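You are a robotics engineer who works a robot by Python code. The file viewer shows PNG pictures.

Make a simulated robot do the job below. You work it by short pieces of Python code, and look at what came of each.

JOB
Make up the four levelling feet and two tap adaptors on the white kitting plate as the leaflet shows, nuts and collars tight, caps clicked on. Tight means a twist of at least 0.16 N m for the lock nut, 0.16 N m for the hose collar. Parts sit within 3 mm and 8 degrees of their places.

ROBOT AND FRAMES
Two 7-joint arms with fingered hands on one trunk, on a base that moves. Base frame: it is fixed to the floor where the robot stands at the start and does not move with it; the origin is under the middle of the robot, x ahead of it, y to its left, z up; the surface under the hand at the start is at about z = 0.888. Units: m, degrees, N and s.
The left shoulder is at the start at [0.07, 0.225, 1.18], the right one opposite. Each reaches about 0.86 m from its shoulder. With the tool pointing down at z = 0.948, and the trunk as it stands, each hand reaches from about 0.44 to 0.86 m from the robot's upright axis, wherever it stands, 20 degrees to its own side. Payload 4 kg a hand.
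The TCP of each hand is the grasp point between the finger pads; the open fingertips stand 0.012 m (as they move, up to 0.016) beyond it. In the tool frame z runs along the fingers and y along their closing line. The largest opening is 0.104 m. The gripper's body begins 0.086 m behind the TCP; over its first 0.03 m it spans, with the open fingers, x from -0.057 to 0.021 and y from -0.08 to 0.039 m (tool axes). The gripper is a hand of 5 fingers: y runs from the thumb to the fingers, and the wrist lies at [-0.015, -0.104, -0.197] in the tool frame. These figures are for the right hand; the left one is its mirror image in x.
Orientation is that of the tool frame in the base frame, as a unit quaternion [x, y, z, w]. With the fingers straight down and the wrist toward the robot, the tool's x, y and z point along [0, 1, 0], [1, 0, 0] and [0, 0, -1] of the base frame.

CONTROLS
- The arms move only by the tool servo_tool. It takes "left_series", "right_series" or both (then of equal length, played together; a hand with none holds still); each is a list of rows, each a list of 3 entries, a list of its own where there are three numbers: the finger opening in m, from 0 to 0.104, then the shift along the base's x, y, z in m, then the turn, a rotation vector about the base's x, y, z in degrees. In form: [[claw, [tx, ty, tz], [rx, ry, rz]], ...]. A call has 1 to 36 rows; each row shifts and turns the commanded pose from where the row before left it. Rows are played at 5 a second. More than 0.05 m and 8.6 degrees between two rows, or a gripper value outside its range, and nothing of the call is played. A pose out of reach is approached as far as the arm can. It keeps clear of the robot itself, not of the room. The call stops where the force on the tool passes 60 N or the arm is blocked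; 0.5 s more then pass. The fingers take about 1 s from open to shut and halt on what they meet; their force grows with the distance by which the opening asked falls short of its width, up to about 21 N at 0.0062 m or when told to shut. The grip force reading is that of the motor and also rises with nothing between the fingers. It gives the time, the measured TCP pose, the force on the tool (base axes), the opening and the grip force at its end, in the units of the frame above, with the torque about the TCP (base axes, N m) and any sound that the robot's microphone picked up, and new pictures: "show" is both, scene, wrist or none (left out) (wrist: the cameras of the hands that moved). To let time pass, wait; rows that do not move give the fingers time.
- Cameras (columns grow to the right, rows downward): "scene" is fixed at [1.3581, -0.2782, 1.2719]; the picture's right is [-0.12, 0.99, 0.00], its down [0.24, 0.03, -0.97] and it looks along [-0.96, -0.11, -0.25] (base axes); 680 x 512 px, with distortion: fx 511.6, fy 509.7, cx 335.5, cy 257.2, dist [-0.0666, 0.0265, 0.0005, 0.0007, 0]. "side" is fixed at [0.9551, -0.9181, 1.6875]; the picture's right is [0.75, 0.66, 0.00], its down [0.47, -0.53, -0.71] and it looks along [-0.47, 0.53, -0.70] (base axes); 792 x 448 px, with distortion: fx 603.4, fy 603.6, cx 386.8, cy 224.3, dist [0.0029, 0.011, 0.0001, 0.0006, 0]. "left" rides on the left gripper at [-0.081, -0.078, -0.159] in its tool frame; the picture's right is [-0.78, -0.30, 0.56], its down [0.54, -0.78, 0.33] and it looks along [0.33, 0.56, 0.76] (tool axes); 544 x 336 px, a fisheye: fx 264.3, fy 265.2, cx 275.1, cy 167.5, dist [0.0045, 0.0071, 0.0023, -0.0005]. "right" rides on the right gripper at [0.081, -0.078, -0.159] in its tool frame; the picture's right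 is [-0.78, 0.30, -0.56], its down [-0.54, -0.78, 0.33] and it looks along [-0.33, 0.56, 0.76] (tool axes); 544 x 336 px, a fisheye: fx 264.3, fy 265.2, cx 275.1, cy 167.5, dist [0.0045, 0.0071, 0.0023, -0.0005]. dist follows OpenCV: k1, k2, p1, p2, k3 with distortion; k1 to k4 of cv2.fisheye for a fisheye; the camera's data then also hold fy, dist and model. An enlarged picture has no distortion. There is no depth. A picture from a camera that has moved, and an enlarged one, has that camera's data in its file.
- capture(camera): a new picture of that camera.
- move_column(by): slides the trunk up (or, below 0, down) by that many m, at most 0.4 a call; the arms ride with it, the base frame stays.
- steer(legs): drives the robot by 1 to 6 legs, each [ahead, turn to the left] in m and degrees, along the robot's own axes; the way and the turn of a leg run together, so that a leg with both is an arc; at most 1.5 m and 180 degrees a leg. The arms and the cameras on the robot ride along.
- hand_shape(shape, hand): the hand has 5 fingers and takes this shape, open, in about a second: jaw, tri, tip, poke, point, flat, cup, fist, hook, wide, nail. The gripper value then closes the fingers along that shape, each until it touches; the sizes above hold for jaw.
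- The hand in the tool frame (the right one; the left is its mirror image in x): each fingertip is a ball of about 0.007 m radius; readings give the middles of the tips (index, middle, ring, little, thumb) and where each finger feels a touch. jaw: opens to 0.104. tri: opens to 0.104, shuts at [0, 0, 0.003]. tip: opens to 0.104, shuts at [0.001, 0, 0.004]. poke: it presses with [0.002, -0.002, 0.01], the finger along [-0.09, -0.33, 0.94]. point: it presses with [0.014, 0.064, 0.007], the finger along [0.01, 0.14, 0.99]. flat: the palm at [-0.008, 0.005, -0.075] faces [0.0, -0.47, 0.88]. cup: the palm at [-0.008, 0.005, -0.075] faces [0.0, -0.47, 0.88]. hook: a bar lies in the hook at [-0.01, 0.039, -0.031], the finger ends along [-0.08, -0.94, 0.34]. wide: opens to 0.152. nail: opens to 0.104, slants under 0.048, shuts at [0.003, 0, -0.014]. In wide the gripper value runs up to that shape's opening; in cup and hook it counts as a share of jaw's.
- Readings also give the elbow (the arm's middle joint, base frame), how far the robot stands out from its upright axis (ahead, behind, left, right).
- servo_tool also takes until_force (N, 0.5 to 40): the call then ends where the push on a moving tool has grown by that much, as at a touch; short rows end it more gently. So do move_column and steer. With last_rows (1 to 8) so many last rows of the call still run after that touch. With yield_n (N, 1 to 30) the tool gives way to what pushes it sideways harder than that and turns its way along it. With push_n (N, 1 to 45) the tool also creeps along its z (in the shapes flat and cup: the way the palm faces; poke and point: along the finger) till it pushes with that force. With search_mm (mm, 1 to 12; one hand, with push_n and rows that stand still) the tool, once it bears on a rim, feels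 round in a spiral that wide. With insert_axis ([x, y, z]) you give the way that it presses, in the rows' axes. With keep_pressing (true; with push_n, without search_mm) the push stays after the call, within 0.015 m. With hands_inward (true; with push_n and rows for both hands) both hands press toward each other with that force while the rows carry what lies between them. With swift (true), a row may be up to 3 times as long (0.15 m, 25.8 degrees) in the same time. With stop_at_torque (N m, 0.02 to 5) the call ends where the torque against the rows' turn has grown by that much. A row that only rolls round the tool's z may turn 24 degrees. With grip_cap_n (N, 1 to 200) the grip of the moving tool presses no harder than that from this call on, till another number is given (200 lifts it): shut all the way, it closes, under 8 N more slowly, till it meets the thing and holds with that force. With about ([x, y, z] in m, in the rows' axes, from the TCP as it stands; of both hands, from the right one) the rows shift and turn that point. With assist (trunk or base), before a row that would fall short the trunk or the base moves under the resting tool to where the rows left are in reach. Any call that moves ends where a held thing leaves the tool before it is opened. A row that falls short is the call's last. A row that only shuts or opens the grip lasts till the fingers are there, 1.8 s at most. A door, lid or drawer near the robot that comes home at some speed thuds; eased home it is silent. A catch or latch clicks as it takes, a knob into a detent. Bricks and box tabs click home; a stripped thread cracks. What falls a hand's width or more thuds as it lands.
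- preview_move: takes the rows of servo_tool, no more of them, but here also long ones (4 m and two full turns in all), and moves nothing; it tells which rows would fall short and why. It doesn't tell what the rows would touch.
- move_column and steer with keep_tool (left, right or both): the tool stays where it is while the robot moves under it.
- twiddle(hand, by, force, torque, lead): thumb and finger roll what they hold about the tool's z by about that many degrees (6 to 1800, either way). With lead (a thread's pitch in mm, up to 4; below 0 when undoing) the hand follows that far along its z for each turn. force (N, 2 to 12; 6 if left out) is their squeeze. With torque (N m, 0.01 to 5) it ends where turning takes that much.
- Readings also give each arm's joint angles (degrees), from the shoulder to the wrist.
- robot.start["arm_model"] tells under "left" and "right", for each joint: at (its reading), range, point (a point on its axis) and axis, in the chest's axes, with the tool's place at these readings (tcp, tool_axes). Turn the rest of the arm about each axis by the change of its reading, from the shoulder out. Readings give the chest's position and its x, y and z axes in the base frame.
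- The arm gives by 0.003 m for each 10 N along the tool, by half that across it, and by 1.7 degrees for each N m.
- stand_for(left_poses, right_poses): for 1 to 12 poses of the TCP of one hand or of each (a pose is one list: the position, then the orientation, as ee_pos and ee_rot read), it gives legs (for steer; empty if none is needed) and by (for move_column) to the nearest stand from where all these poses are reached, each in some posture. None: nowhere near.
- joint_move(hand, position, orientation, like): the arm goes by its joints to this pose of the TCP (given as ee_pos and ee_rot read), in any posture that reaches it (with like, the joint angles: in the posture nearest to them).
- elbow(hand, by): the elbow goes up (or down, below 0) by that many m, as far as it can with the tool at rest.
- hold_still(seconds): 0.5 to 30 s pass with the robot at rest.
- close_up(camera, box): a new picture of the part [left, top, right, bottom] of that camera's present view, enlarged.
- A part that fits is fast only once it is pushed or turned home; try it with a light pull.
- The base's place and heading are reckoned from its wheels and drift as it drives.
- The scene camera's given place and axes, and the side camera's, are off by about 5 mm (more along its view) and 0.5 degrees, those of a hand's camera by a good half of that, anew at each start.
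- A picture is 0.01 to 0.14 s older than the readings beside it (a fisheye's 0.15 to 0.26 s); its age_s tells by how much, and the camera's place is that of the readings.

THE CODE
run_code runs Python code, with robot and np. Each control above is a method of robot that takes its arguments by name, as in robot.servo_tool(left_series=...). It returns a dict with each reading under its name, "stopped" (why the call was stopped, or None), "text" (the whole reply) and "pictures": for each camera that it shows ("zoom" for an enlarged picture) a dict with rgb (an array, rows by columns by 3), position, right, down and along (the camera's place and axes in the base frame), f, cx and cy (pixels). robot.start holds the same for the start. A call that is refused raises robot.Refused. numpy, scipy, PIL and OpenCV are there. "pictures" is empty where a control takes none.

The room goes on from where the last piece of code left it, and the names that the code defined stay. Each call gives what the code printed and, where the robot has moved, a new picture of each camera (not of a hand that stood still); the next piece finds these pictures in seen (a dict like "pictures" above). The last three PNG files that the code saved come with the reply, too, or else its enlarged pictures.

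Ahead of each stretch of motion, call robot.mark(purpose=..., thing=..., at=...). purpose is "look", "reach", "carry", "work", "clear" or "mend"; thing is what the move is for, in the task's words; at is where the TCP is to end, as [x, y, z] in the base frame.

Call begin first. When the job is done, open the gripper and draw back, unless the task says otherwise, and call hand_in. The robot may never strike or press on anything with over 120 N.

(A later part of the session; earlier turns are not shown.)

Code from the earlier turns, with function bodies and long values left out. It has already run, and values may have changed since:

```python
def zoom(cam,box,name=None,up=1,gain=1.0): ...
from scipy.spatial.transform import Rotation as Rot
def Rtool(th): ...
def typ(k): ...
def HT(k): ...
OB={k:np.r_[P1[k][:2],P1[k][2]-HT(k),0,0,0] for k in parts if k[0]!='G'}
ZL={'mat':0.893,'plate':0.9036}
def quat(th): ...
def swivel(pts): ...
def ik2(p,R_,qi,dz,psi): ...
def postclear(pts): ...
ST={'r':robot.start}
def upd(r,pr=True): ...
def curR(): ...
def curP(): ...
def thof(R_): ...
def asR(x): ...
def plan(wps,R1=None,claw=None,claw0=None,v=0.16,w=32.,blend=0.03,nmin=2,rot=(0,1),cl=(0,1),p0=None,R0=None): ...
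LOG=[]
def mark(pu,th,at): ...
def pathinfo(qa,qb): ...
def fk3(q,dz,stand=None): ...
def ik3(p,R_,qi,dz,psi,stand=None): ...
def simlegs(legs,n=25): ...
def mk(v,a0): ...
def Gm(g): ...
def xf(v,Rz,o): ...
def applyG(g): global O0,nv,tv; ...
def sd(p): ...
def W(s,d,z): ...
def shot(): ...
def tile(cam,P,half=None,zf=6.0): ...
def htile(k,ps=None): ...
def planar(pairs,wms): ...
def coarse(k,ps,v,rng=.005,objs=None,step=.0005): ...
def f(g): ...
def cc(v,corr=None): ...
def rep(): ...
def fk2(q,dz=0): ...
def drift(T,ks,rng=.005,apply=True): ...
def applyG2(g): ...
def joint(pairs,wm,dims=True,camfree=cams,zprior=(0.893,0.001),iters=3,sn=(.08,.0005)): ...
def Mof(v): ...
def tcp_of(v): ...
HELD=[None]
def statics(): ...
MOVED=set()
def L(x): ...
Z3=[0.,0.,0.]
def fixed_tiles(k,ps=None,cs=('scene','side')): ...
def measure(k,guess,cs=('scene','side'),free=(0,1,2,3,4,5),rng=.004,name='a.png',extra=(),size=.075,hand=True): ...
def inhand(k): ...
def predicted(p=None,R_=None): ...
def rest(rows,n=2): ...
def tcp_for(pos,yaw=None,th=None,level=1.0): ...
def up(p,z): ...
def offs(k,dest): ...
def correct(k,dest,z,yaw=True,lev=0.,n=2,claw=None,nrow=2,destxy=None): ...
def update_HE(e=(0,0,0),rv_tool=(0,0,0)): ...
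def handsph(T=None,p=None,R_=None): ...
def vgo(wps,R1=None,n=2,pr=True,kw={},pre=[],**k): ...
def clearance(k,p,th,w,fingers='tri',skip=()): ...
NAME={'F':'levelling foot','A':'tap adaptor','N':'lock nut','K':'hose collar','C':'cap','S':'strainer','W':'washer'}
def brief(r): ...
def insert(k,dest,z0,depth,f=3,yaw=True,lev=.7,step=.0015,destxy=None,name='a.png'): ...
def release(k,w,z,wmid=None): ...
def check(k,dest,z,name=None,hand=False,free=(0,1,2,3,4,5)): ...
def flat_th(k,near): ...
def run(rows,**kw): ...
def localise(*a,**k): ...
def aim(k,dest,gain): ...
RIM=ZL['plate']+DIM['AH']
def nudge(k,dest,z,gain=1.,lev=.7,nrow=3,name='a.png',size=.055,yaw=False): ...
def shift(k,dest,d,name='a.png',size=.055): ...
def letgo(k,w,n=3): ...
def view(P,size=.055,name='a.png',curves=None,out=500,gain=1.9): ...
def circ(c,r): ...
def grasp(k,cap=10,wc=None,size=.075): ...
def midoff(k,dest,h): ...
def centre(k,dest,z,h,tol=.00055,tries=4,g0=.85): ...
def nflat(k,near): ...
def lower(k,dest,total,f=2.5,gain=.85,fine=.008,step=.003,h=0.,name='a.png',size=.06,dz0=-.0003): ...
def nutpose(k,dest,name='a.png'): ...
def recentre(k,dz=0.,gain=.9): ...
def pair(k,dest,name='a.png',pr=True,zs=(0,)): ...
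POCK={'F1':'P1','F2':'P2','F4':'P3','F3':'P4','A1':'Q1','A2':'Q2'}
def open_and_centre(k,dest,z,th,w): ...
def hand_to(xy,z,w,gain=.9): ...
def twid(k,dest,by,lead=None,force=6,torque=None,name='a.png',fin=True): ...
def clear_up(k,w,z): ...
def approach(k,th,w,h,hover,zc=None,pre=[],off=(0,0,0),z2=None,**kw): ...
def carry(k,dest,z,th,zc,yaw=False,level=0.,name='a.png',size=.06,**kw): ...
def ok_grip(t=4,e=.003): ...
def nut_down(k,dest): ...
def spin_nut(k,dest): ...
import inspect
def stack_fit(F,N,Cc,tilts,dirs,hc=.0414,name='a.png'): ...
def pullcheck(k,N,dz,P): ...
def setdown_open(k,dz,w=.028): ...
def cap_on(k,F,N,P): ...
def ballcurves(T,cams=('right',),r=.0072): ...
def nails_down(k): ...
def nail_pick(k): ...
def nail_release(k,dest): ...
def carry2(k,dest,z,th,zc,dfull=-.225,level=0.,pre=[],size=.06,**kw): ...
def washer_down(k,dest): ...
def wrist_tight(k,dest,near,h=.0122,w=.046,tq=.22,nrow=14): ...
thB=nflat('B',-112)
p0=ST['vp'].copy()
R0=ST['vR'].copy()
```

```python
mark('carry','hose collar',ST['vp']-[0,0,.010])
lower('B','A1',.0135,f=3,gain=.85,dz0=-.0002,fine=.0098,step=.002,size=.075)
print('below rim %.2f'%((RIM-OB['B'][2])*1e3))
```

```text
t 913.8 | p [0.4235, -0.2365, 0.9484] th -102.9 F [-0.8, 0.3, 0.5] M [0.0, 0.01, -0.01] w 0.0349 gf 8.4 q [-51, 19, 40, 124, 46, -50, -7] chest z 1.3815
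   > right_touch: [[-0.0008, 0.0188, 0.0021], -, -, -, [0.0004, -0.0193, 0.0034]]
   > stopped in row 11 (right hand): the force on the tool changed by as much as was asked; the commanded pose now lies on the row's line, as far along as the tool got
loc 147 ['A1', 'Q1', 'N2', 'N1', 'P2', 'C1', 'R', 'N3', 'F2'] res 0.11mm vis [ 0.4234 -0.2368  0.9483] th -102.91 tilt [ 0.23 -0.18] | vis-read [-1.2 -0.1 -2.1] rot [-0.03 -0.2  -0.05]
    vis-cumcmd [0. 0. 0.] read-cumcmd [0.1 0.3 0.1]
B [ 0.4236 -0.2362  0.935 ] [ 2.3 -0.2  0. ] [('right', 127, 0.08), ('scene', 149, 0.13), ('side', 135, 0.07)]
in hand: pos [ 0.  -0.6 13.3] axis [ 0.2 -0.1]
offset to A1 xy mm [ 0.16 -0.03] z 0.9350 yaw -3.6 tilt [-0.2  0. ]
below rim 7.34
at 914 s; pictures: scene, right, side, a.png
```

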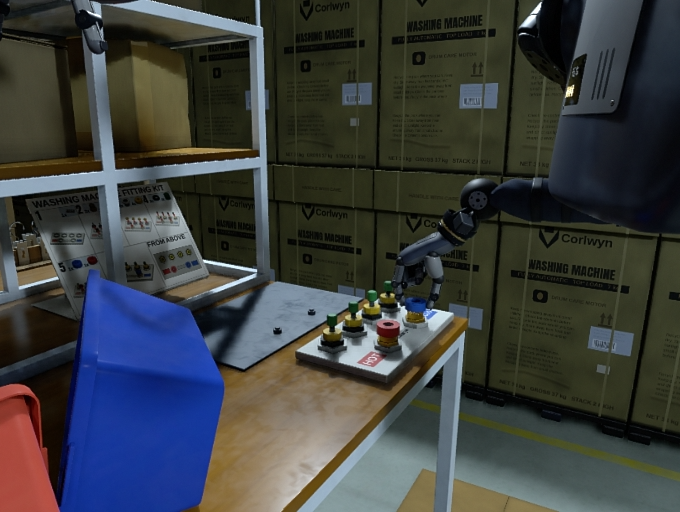

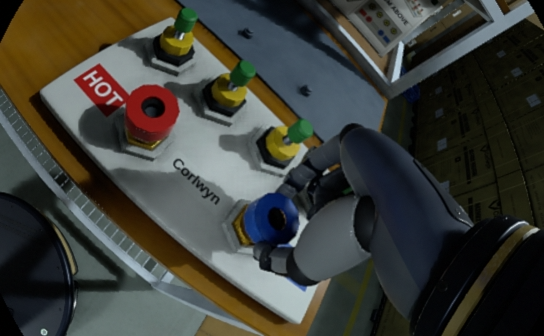

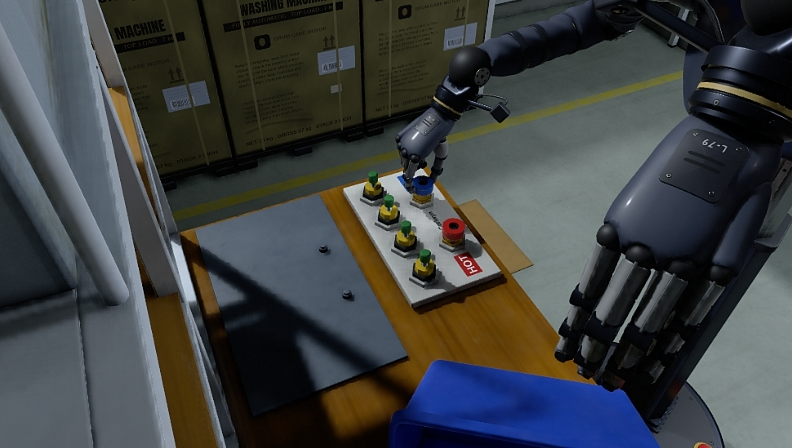

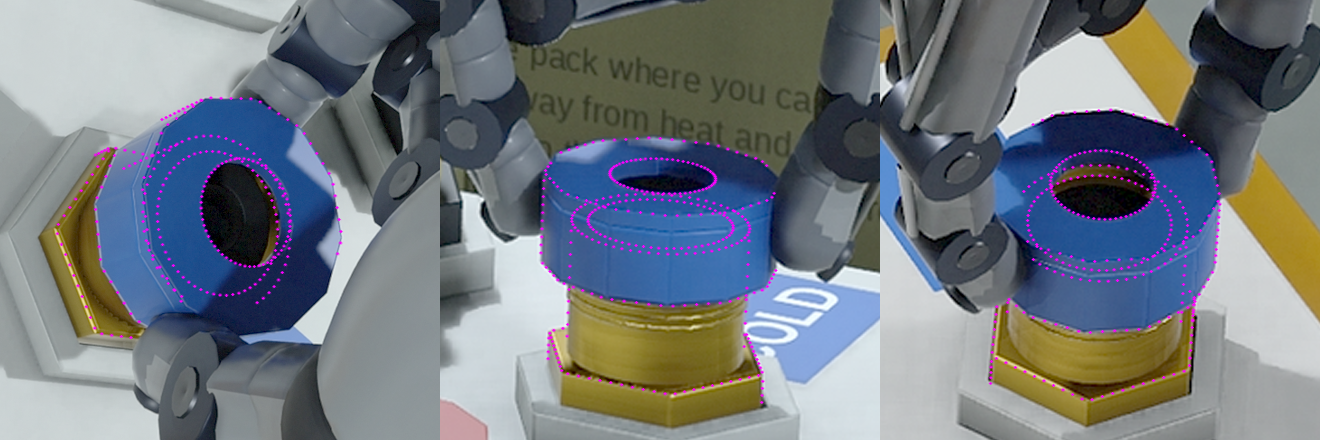

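```python
r=twid('B','A1',920,lead=2.5,torque=.1,fin=False)
print('below rim %.2f'%((RIM-OB['B'][2])*1e3), ST['vp'])
```

```text
t 955.7 | p [0.4228, -0.2361, 0.9423] th -102.7 F [-1.0, -0.4, 0.5] M [0.02, 0.0, 0.04] w 0.0441 gf 0.1 q [-51, 18, 40, 124, 45, -50, -8] chest z 1.3822
   > fingers rolled: 800.0
   > strokes: 21
   > stopped: the twist at the wrist rose to the torque asked for
loc 148 ['A1', 'Q1', 'N2', 'P2', 'C1', 'R', 'N3', 'F2', 'Q2'] res 0.09mm vis [ 0.4245 -0.2368  0.9431] th -102.86 tilt [ 0.19 -0.24] | vis-read [-0.7 -1.4  0.3] rot [-0.17 -0.1   0.1 ]
    vis-cumcmd [0. 0. 0.] read-cumcmd [-1.7  0.7 -0.8]
B [ 0.4233 -0.2356  0.9295] [-1.3 -0.1 -0.1] [('right', 130, 0.07), ('scene', 167, 0.09), ('side', 135, 0.05)]
sank 5.45 mm; yaw change (mod) 26.4
offset to A1 xy mm [-0.15  0.55] z 0.9295 yaw -7.1 tilt [-0.1 -0.1]
in hand: pos [-1.4 -0.9 13.5] axis [0.1 0.1]
below rim 12.80 [ 0.4245 -0.2368  0.9431]
at 956 s; pictures: scene, right, side, a.png
```

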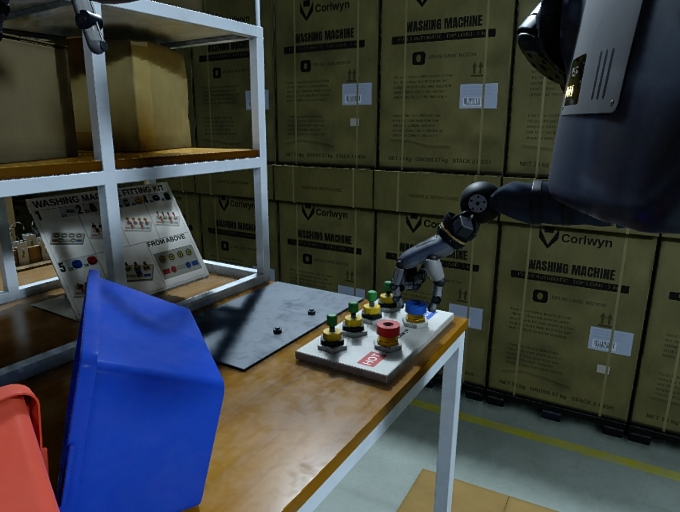

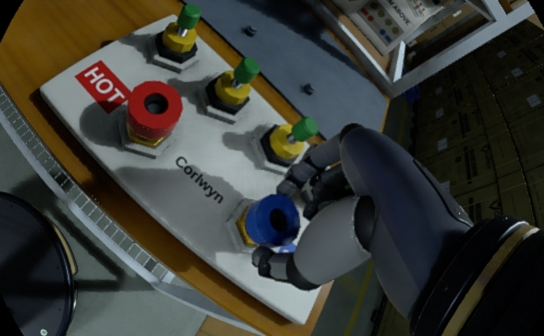

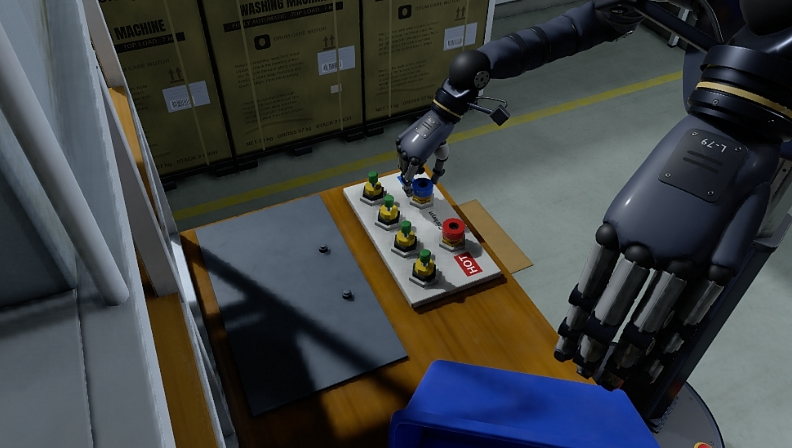

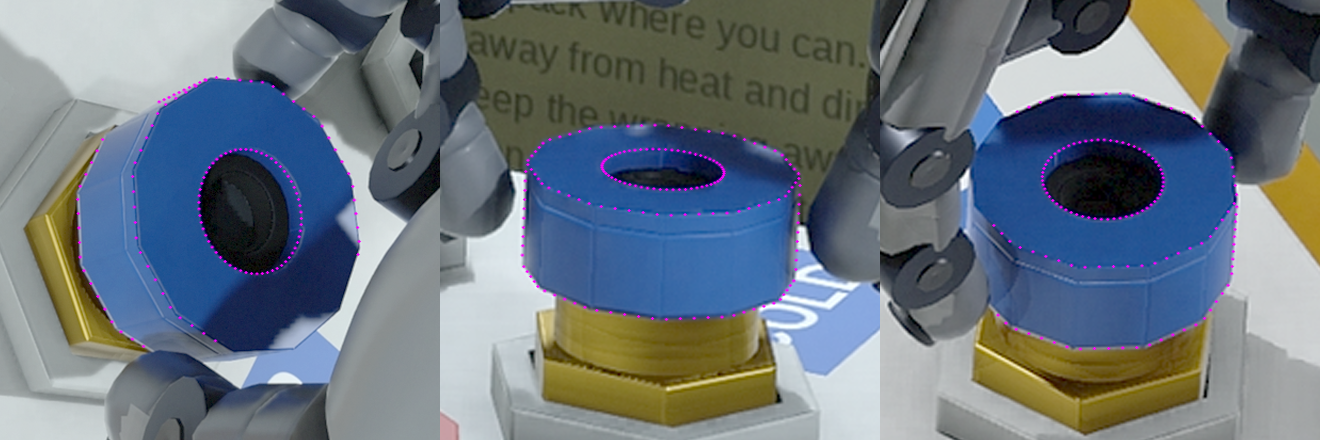

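```python
measure('A1',OB['A1'],rng=0,name=None,free=(0,1,3))
r=wrist_tight('B','A1',-103)
```

```text
A1 [ 0.423  -0.2356  0.9049] [ 2.6 -0.  -0.1] [('right', 19, 0.04), ('scene', 55, 0.08), ('side', 32, 0.19)]
loc 149 ['A1', 'Q1', 'N2', 'P2', 'R', 'C1', 'N3', 'F2', 'Q2'] res 0.10mm vis [ 0.4238 -0.2347  0.9423] th -106.35 tilt [-0.19  0.23] | vis-read [-2.2 -1.2 -0.9] rot [-0.01  0.08  0.11]
    vis-cumcmd [0.8 0.8 0.6] read-cumcmd [0.4 1.1 0.4]
err [0.8 0.8 0.6] th -106.32081173512083
t 958.5 | p [0.4237, -0.2346, 0.9422] th -106.3 F [-0.09, -0.28, -0.11] M [-0.03, -0.04, 0.03] w 0.0321 gf 21.0 q [-50, 16, 40, 124, 41, -51, -5] chest z 1.3822
   > right_touch: [[0.0006, 0.02, 0.0041], -, -, -, [-0.0017, -0.0188, 0.0036]]
t 960.1 | p [0.4232, -0.2351, 0.9421] th -116.7 F [1.3, -1.5, 0.2] M [0.01, -0.03, 0.27] w 0.0313 gf 21.2 q [-46, 11, 40, 127, 31, -55, 5] chest z 1.381
   > right_touch: [[0.0024, 0.019, 0.004], -, -, -, [-0.0019, -0.019, 0.0029]]
   > stopped in row 6 (right hand): the torque grew by the amount asked; the commanded pose is now the measured one
Mz 0.03 0.27
loc 150 ['Q1', 'N2', 'P2', 'C1', 'R', 'F2', 'N3', 'N1', 'P3'] res 0.08mm vis [ 0.4238 -0.2362  0.9421] th -117.70 tilt [ 0.12 -0.18] | vis-read [-1.  -0.3  0.7] rot [ 0.    0.03 -0.83]
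    vis-cumcmd [0. 0. 0.] read-cumcmd [-0.6  1.1 -0. ]
A1 [ 0.4235 -0.2357  0.905 ] [ 1.7 -0.2 -0.8] [('right', 28, 0.05), ('scene', 55, 0.06), ('side', 35, 0.3)]
B [ 0.4232 -0.2358  0.9297] [-1.7 -0.2 -0.3] [('right', 131, 0.09), ('scene', 146, 0.06), ('side', 140, 0.06)]
sank -0.20 mm; yaw change (mod) 29.6
offset to A1 xy mm [-0.37 -0.13] z 0.9297 yaw -3.5 tilt [-0.2 -0.3]
in hand: pos [-0.8 -0.1 12.4] axis [-0.1  0.1]
rel yaw change 0.4 over base 24.69
at 960 s; pictures: scene, right, side, a.png
```

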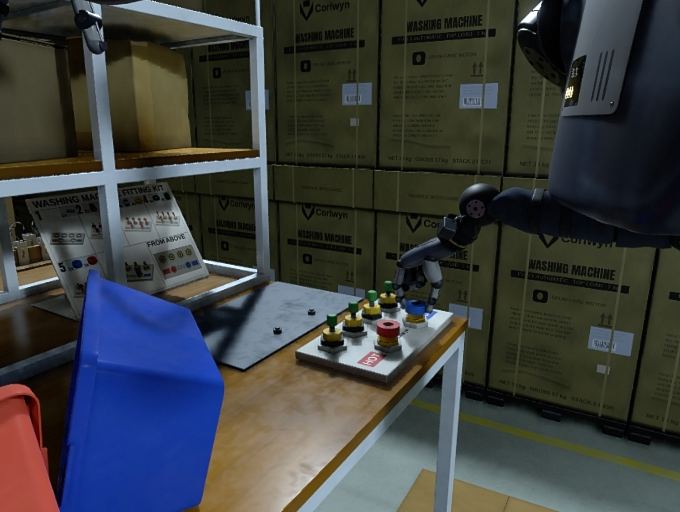

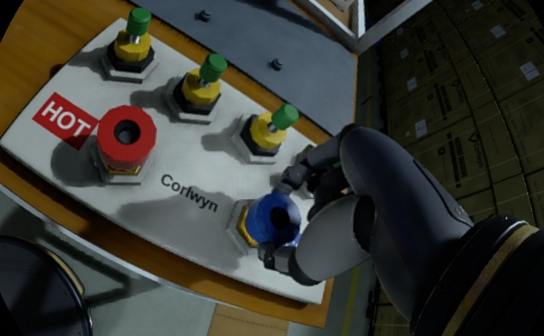

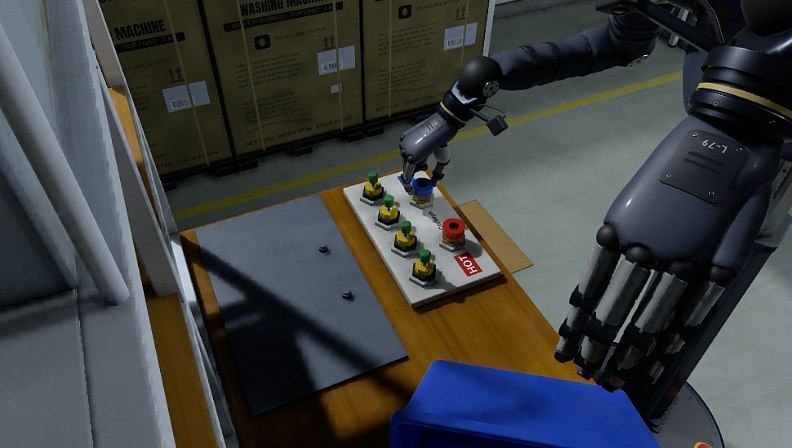

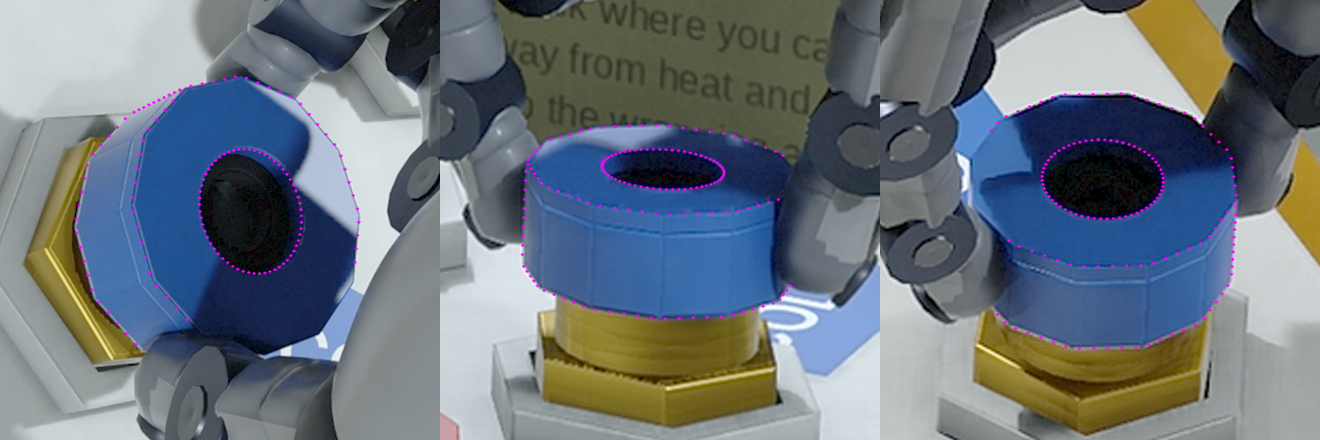

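```python
p0=ST['vp'].copy();R0=ST['vR'].copy();pe=up(p0,1.07)+[-.01,-.02,0]
mark('clear','hose collar',pe)
rows=[[.048,Z3,Z3]]*2+[[.048,[0,0,.002],Z3]]+rest(plan([up(p0,1.01),pe],p0=p0+[0,0,.002],R0=R0,v=.16,claw0=.048,claw=.10,cl=(.4,.95)),2)
r=run(rows,grip_cap_n=200);HELD[0]=None;MOVED.clear();localise()
for F,N,Cc in (('F1','N1','C2'),('F2','N2','C1'),('F4','N3','C3'),('F3','N4','C4')):
    g=OB[N].copy();g[2]=.9213;g[4:]=0;n=measure(N,g,rng=.002,name=None);g=OB[Cc].copy();g[2]=.9452;g[4:]=0;c=measure(Cc,g,rng=.002,name=None,free=(0,1,2,4,5))
    print('==',F,POCK[F],'nut off pocket',((n[:2]-OB[POCK[F]][:2])*1e3).round(1),'nut over plate %.2f'%((n[2]-ZL['plate'])*1e3),'cap over plate %.2f'%((c[2]-ZL['plate'])*1e3))
for A,K in (('A1','B'),('A2','R')):
    n=measure(K,OB[K],rng=.002,name=None);print('==',A,K,((n[:2]-OB[POCK[A]][:2])*1e3).round(1),'over plate %.2f'%((n[2]-ZL['plate'])*1e3))
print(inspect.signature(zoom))
zoom('scene',[285,265,465,385],'a.png');zoom('side',[335,155,515,315],'b.png');zoom('scene',[15,170,215,320],'c.png')
```

```text
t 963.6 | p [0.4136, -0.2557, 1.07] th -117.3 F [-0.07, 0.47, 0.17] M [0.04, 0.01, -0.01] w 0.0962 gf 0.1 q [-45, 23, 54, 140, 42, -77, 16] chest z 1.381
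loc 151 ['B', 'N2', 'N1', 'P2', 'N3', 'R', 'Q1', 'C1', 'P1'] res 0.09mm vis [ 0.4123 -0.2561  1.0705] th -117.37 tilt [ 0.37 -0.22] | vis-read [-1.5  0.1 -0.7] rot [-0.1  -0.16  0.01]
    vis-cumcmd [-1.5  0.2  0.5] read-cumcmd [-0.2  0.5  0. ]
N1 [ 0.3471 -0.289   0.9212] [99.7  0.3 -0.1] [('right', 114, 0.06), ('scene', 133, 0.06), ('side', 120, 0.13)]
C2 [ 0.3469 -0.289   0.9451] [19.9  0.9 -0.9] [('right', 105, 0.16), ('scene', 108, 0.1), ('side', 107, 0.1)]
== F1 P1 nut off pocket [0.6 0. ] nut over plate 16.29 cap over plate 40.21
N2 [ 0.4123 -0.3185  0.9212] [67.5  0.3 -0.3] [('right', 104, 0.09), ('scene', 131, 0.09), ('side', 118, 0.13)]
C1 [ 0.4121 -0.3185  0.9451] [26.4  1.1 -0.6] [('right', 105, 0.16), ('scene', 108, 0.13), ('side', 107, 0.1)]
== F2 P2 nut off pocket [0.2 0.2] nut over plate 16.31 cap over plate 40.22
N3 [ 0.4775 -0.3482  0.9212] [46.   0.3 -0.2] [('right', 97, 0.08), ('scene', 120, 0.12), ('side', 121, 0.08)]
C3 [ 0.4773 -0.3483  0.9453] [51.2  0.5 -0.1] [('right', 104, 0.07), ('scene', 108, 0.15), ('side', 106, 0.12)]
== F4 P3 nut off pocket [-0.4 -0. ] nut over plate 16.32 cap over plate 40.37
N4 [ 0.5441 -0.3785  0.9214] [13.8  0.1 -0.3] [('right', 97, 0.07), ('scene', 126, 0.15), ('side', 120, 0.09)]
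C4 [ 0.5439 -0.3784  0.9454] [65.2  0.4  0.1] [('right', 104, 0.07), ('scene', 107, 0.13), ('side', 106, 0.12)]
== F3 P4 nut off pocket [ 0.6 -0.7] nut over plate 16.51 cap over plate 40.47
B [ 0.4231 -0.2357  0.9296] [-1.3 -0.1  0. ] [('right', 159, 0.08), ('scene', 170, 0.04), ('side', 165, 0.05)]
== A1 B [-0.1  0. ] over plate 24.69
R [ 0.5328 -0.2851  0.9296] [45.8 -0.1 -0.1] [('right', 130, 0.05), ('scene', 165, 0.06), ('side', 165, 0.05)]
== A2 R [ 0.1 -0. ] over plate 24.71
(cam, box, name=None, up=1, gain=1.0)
at 964 s; pictures: scene, right, side, a.png, b.png, c.png
```

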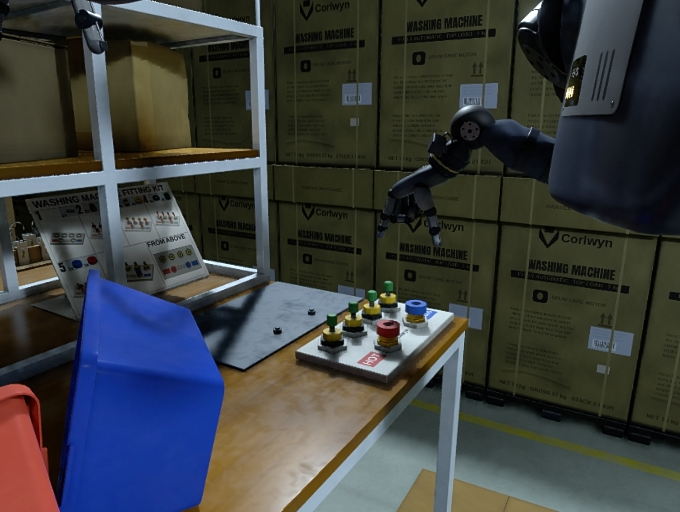

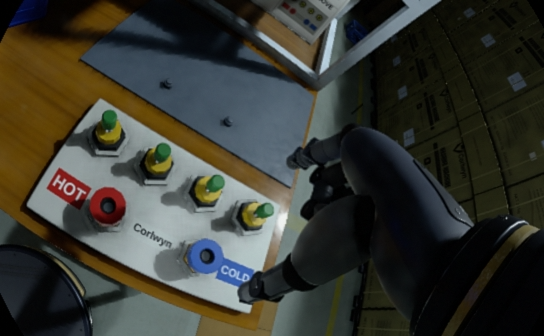

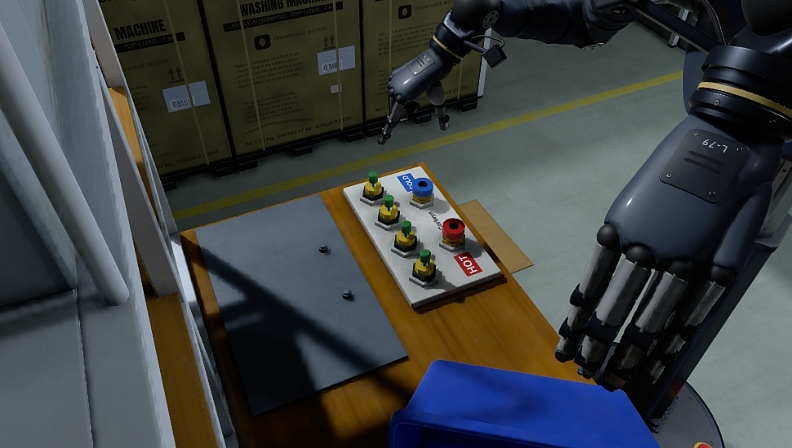

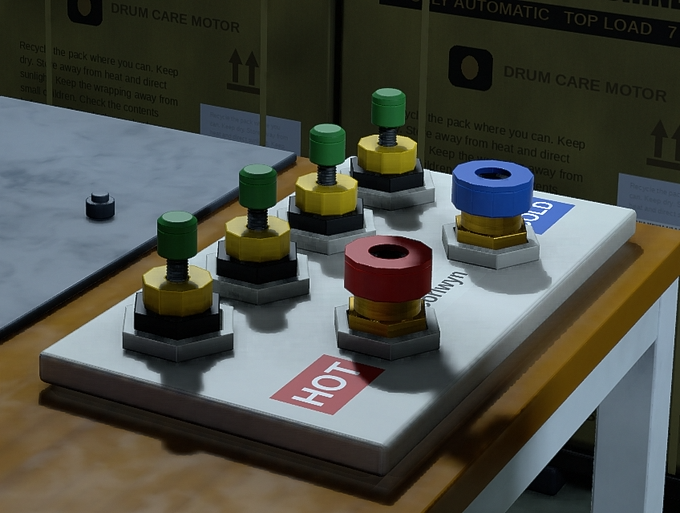

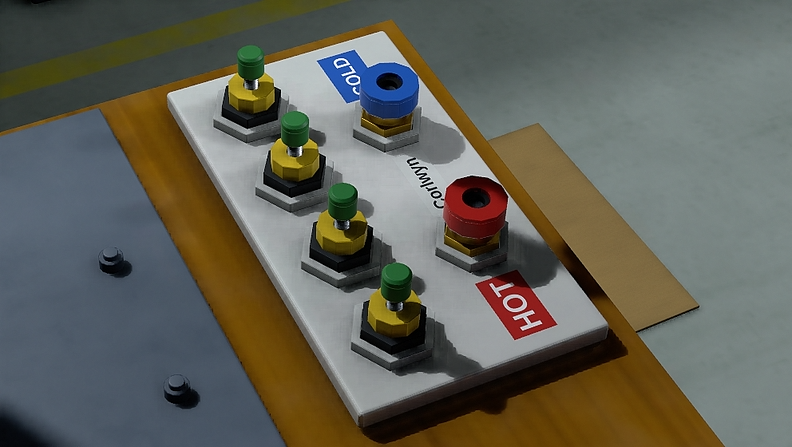

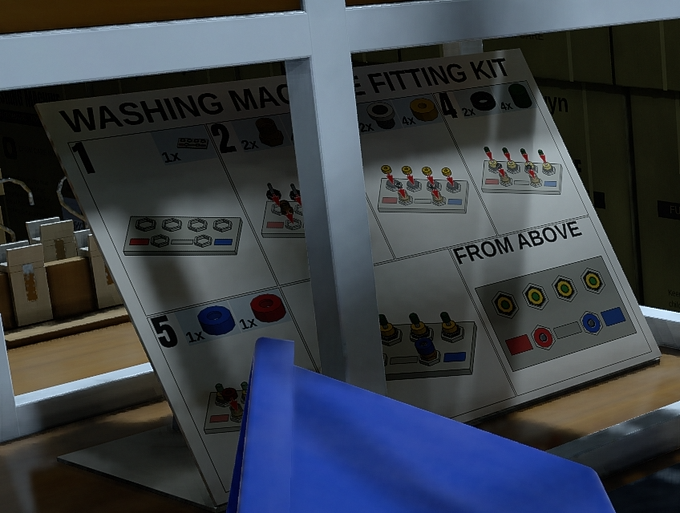

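```python
for r_ in LOG:
    h=[l for l in r_.get('text','').split('\n') if 'heard' in l or 'sound' in l]
    if h: print(r_.get('clock'),h)
print(max(np.linalg.norm(r_['right_ft_force']) for r_ in LOG if 'right_ft_force' in r_))
```

```text
733.4 ['heard: snap']
750.3 ['heard: snap']
767.4 ['heard: snap']
786.9 ['heard: snap']
13.848465618977432
at 964 s; pictures: none, as the robot has not moved
```

Request:
hand_in()

```text
Handed in.
```

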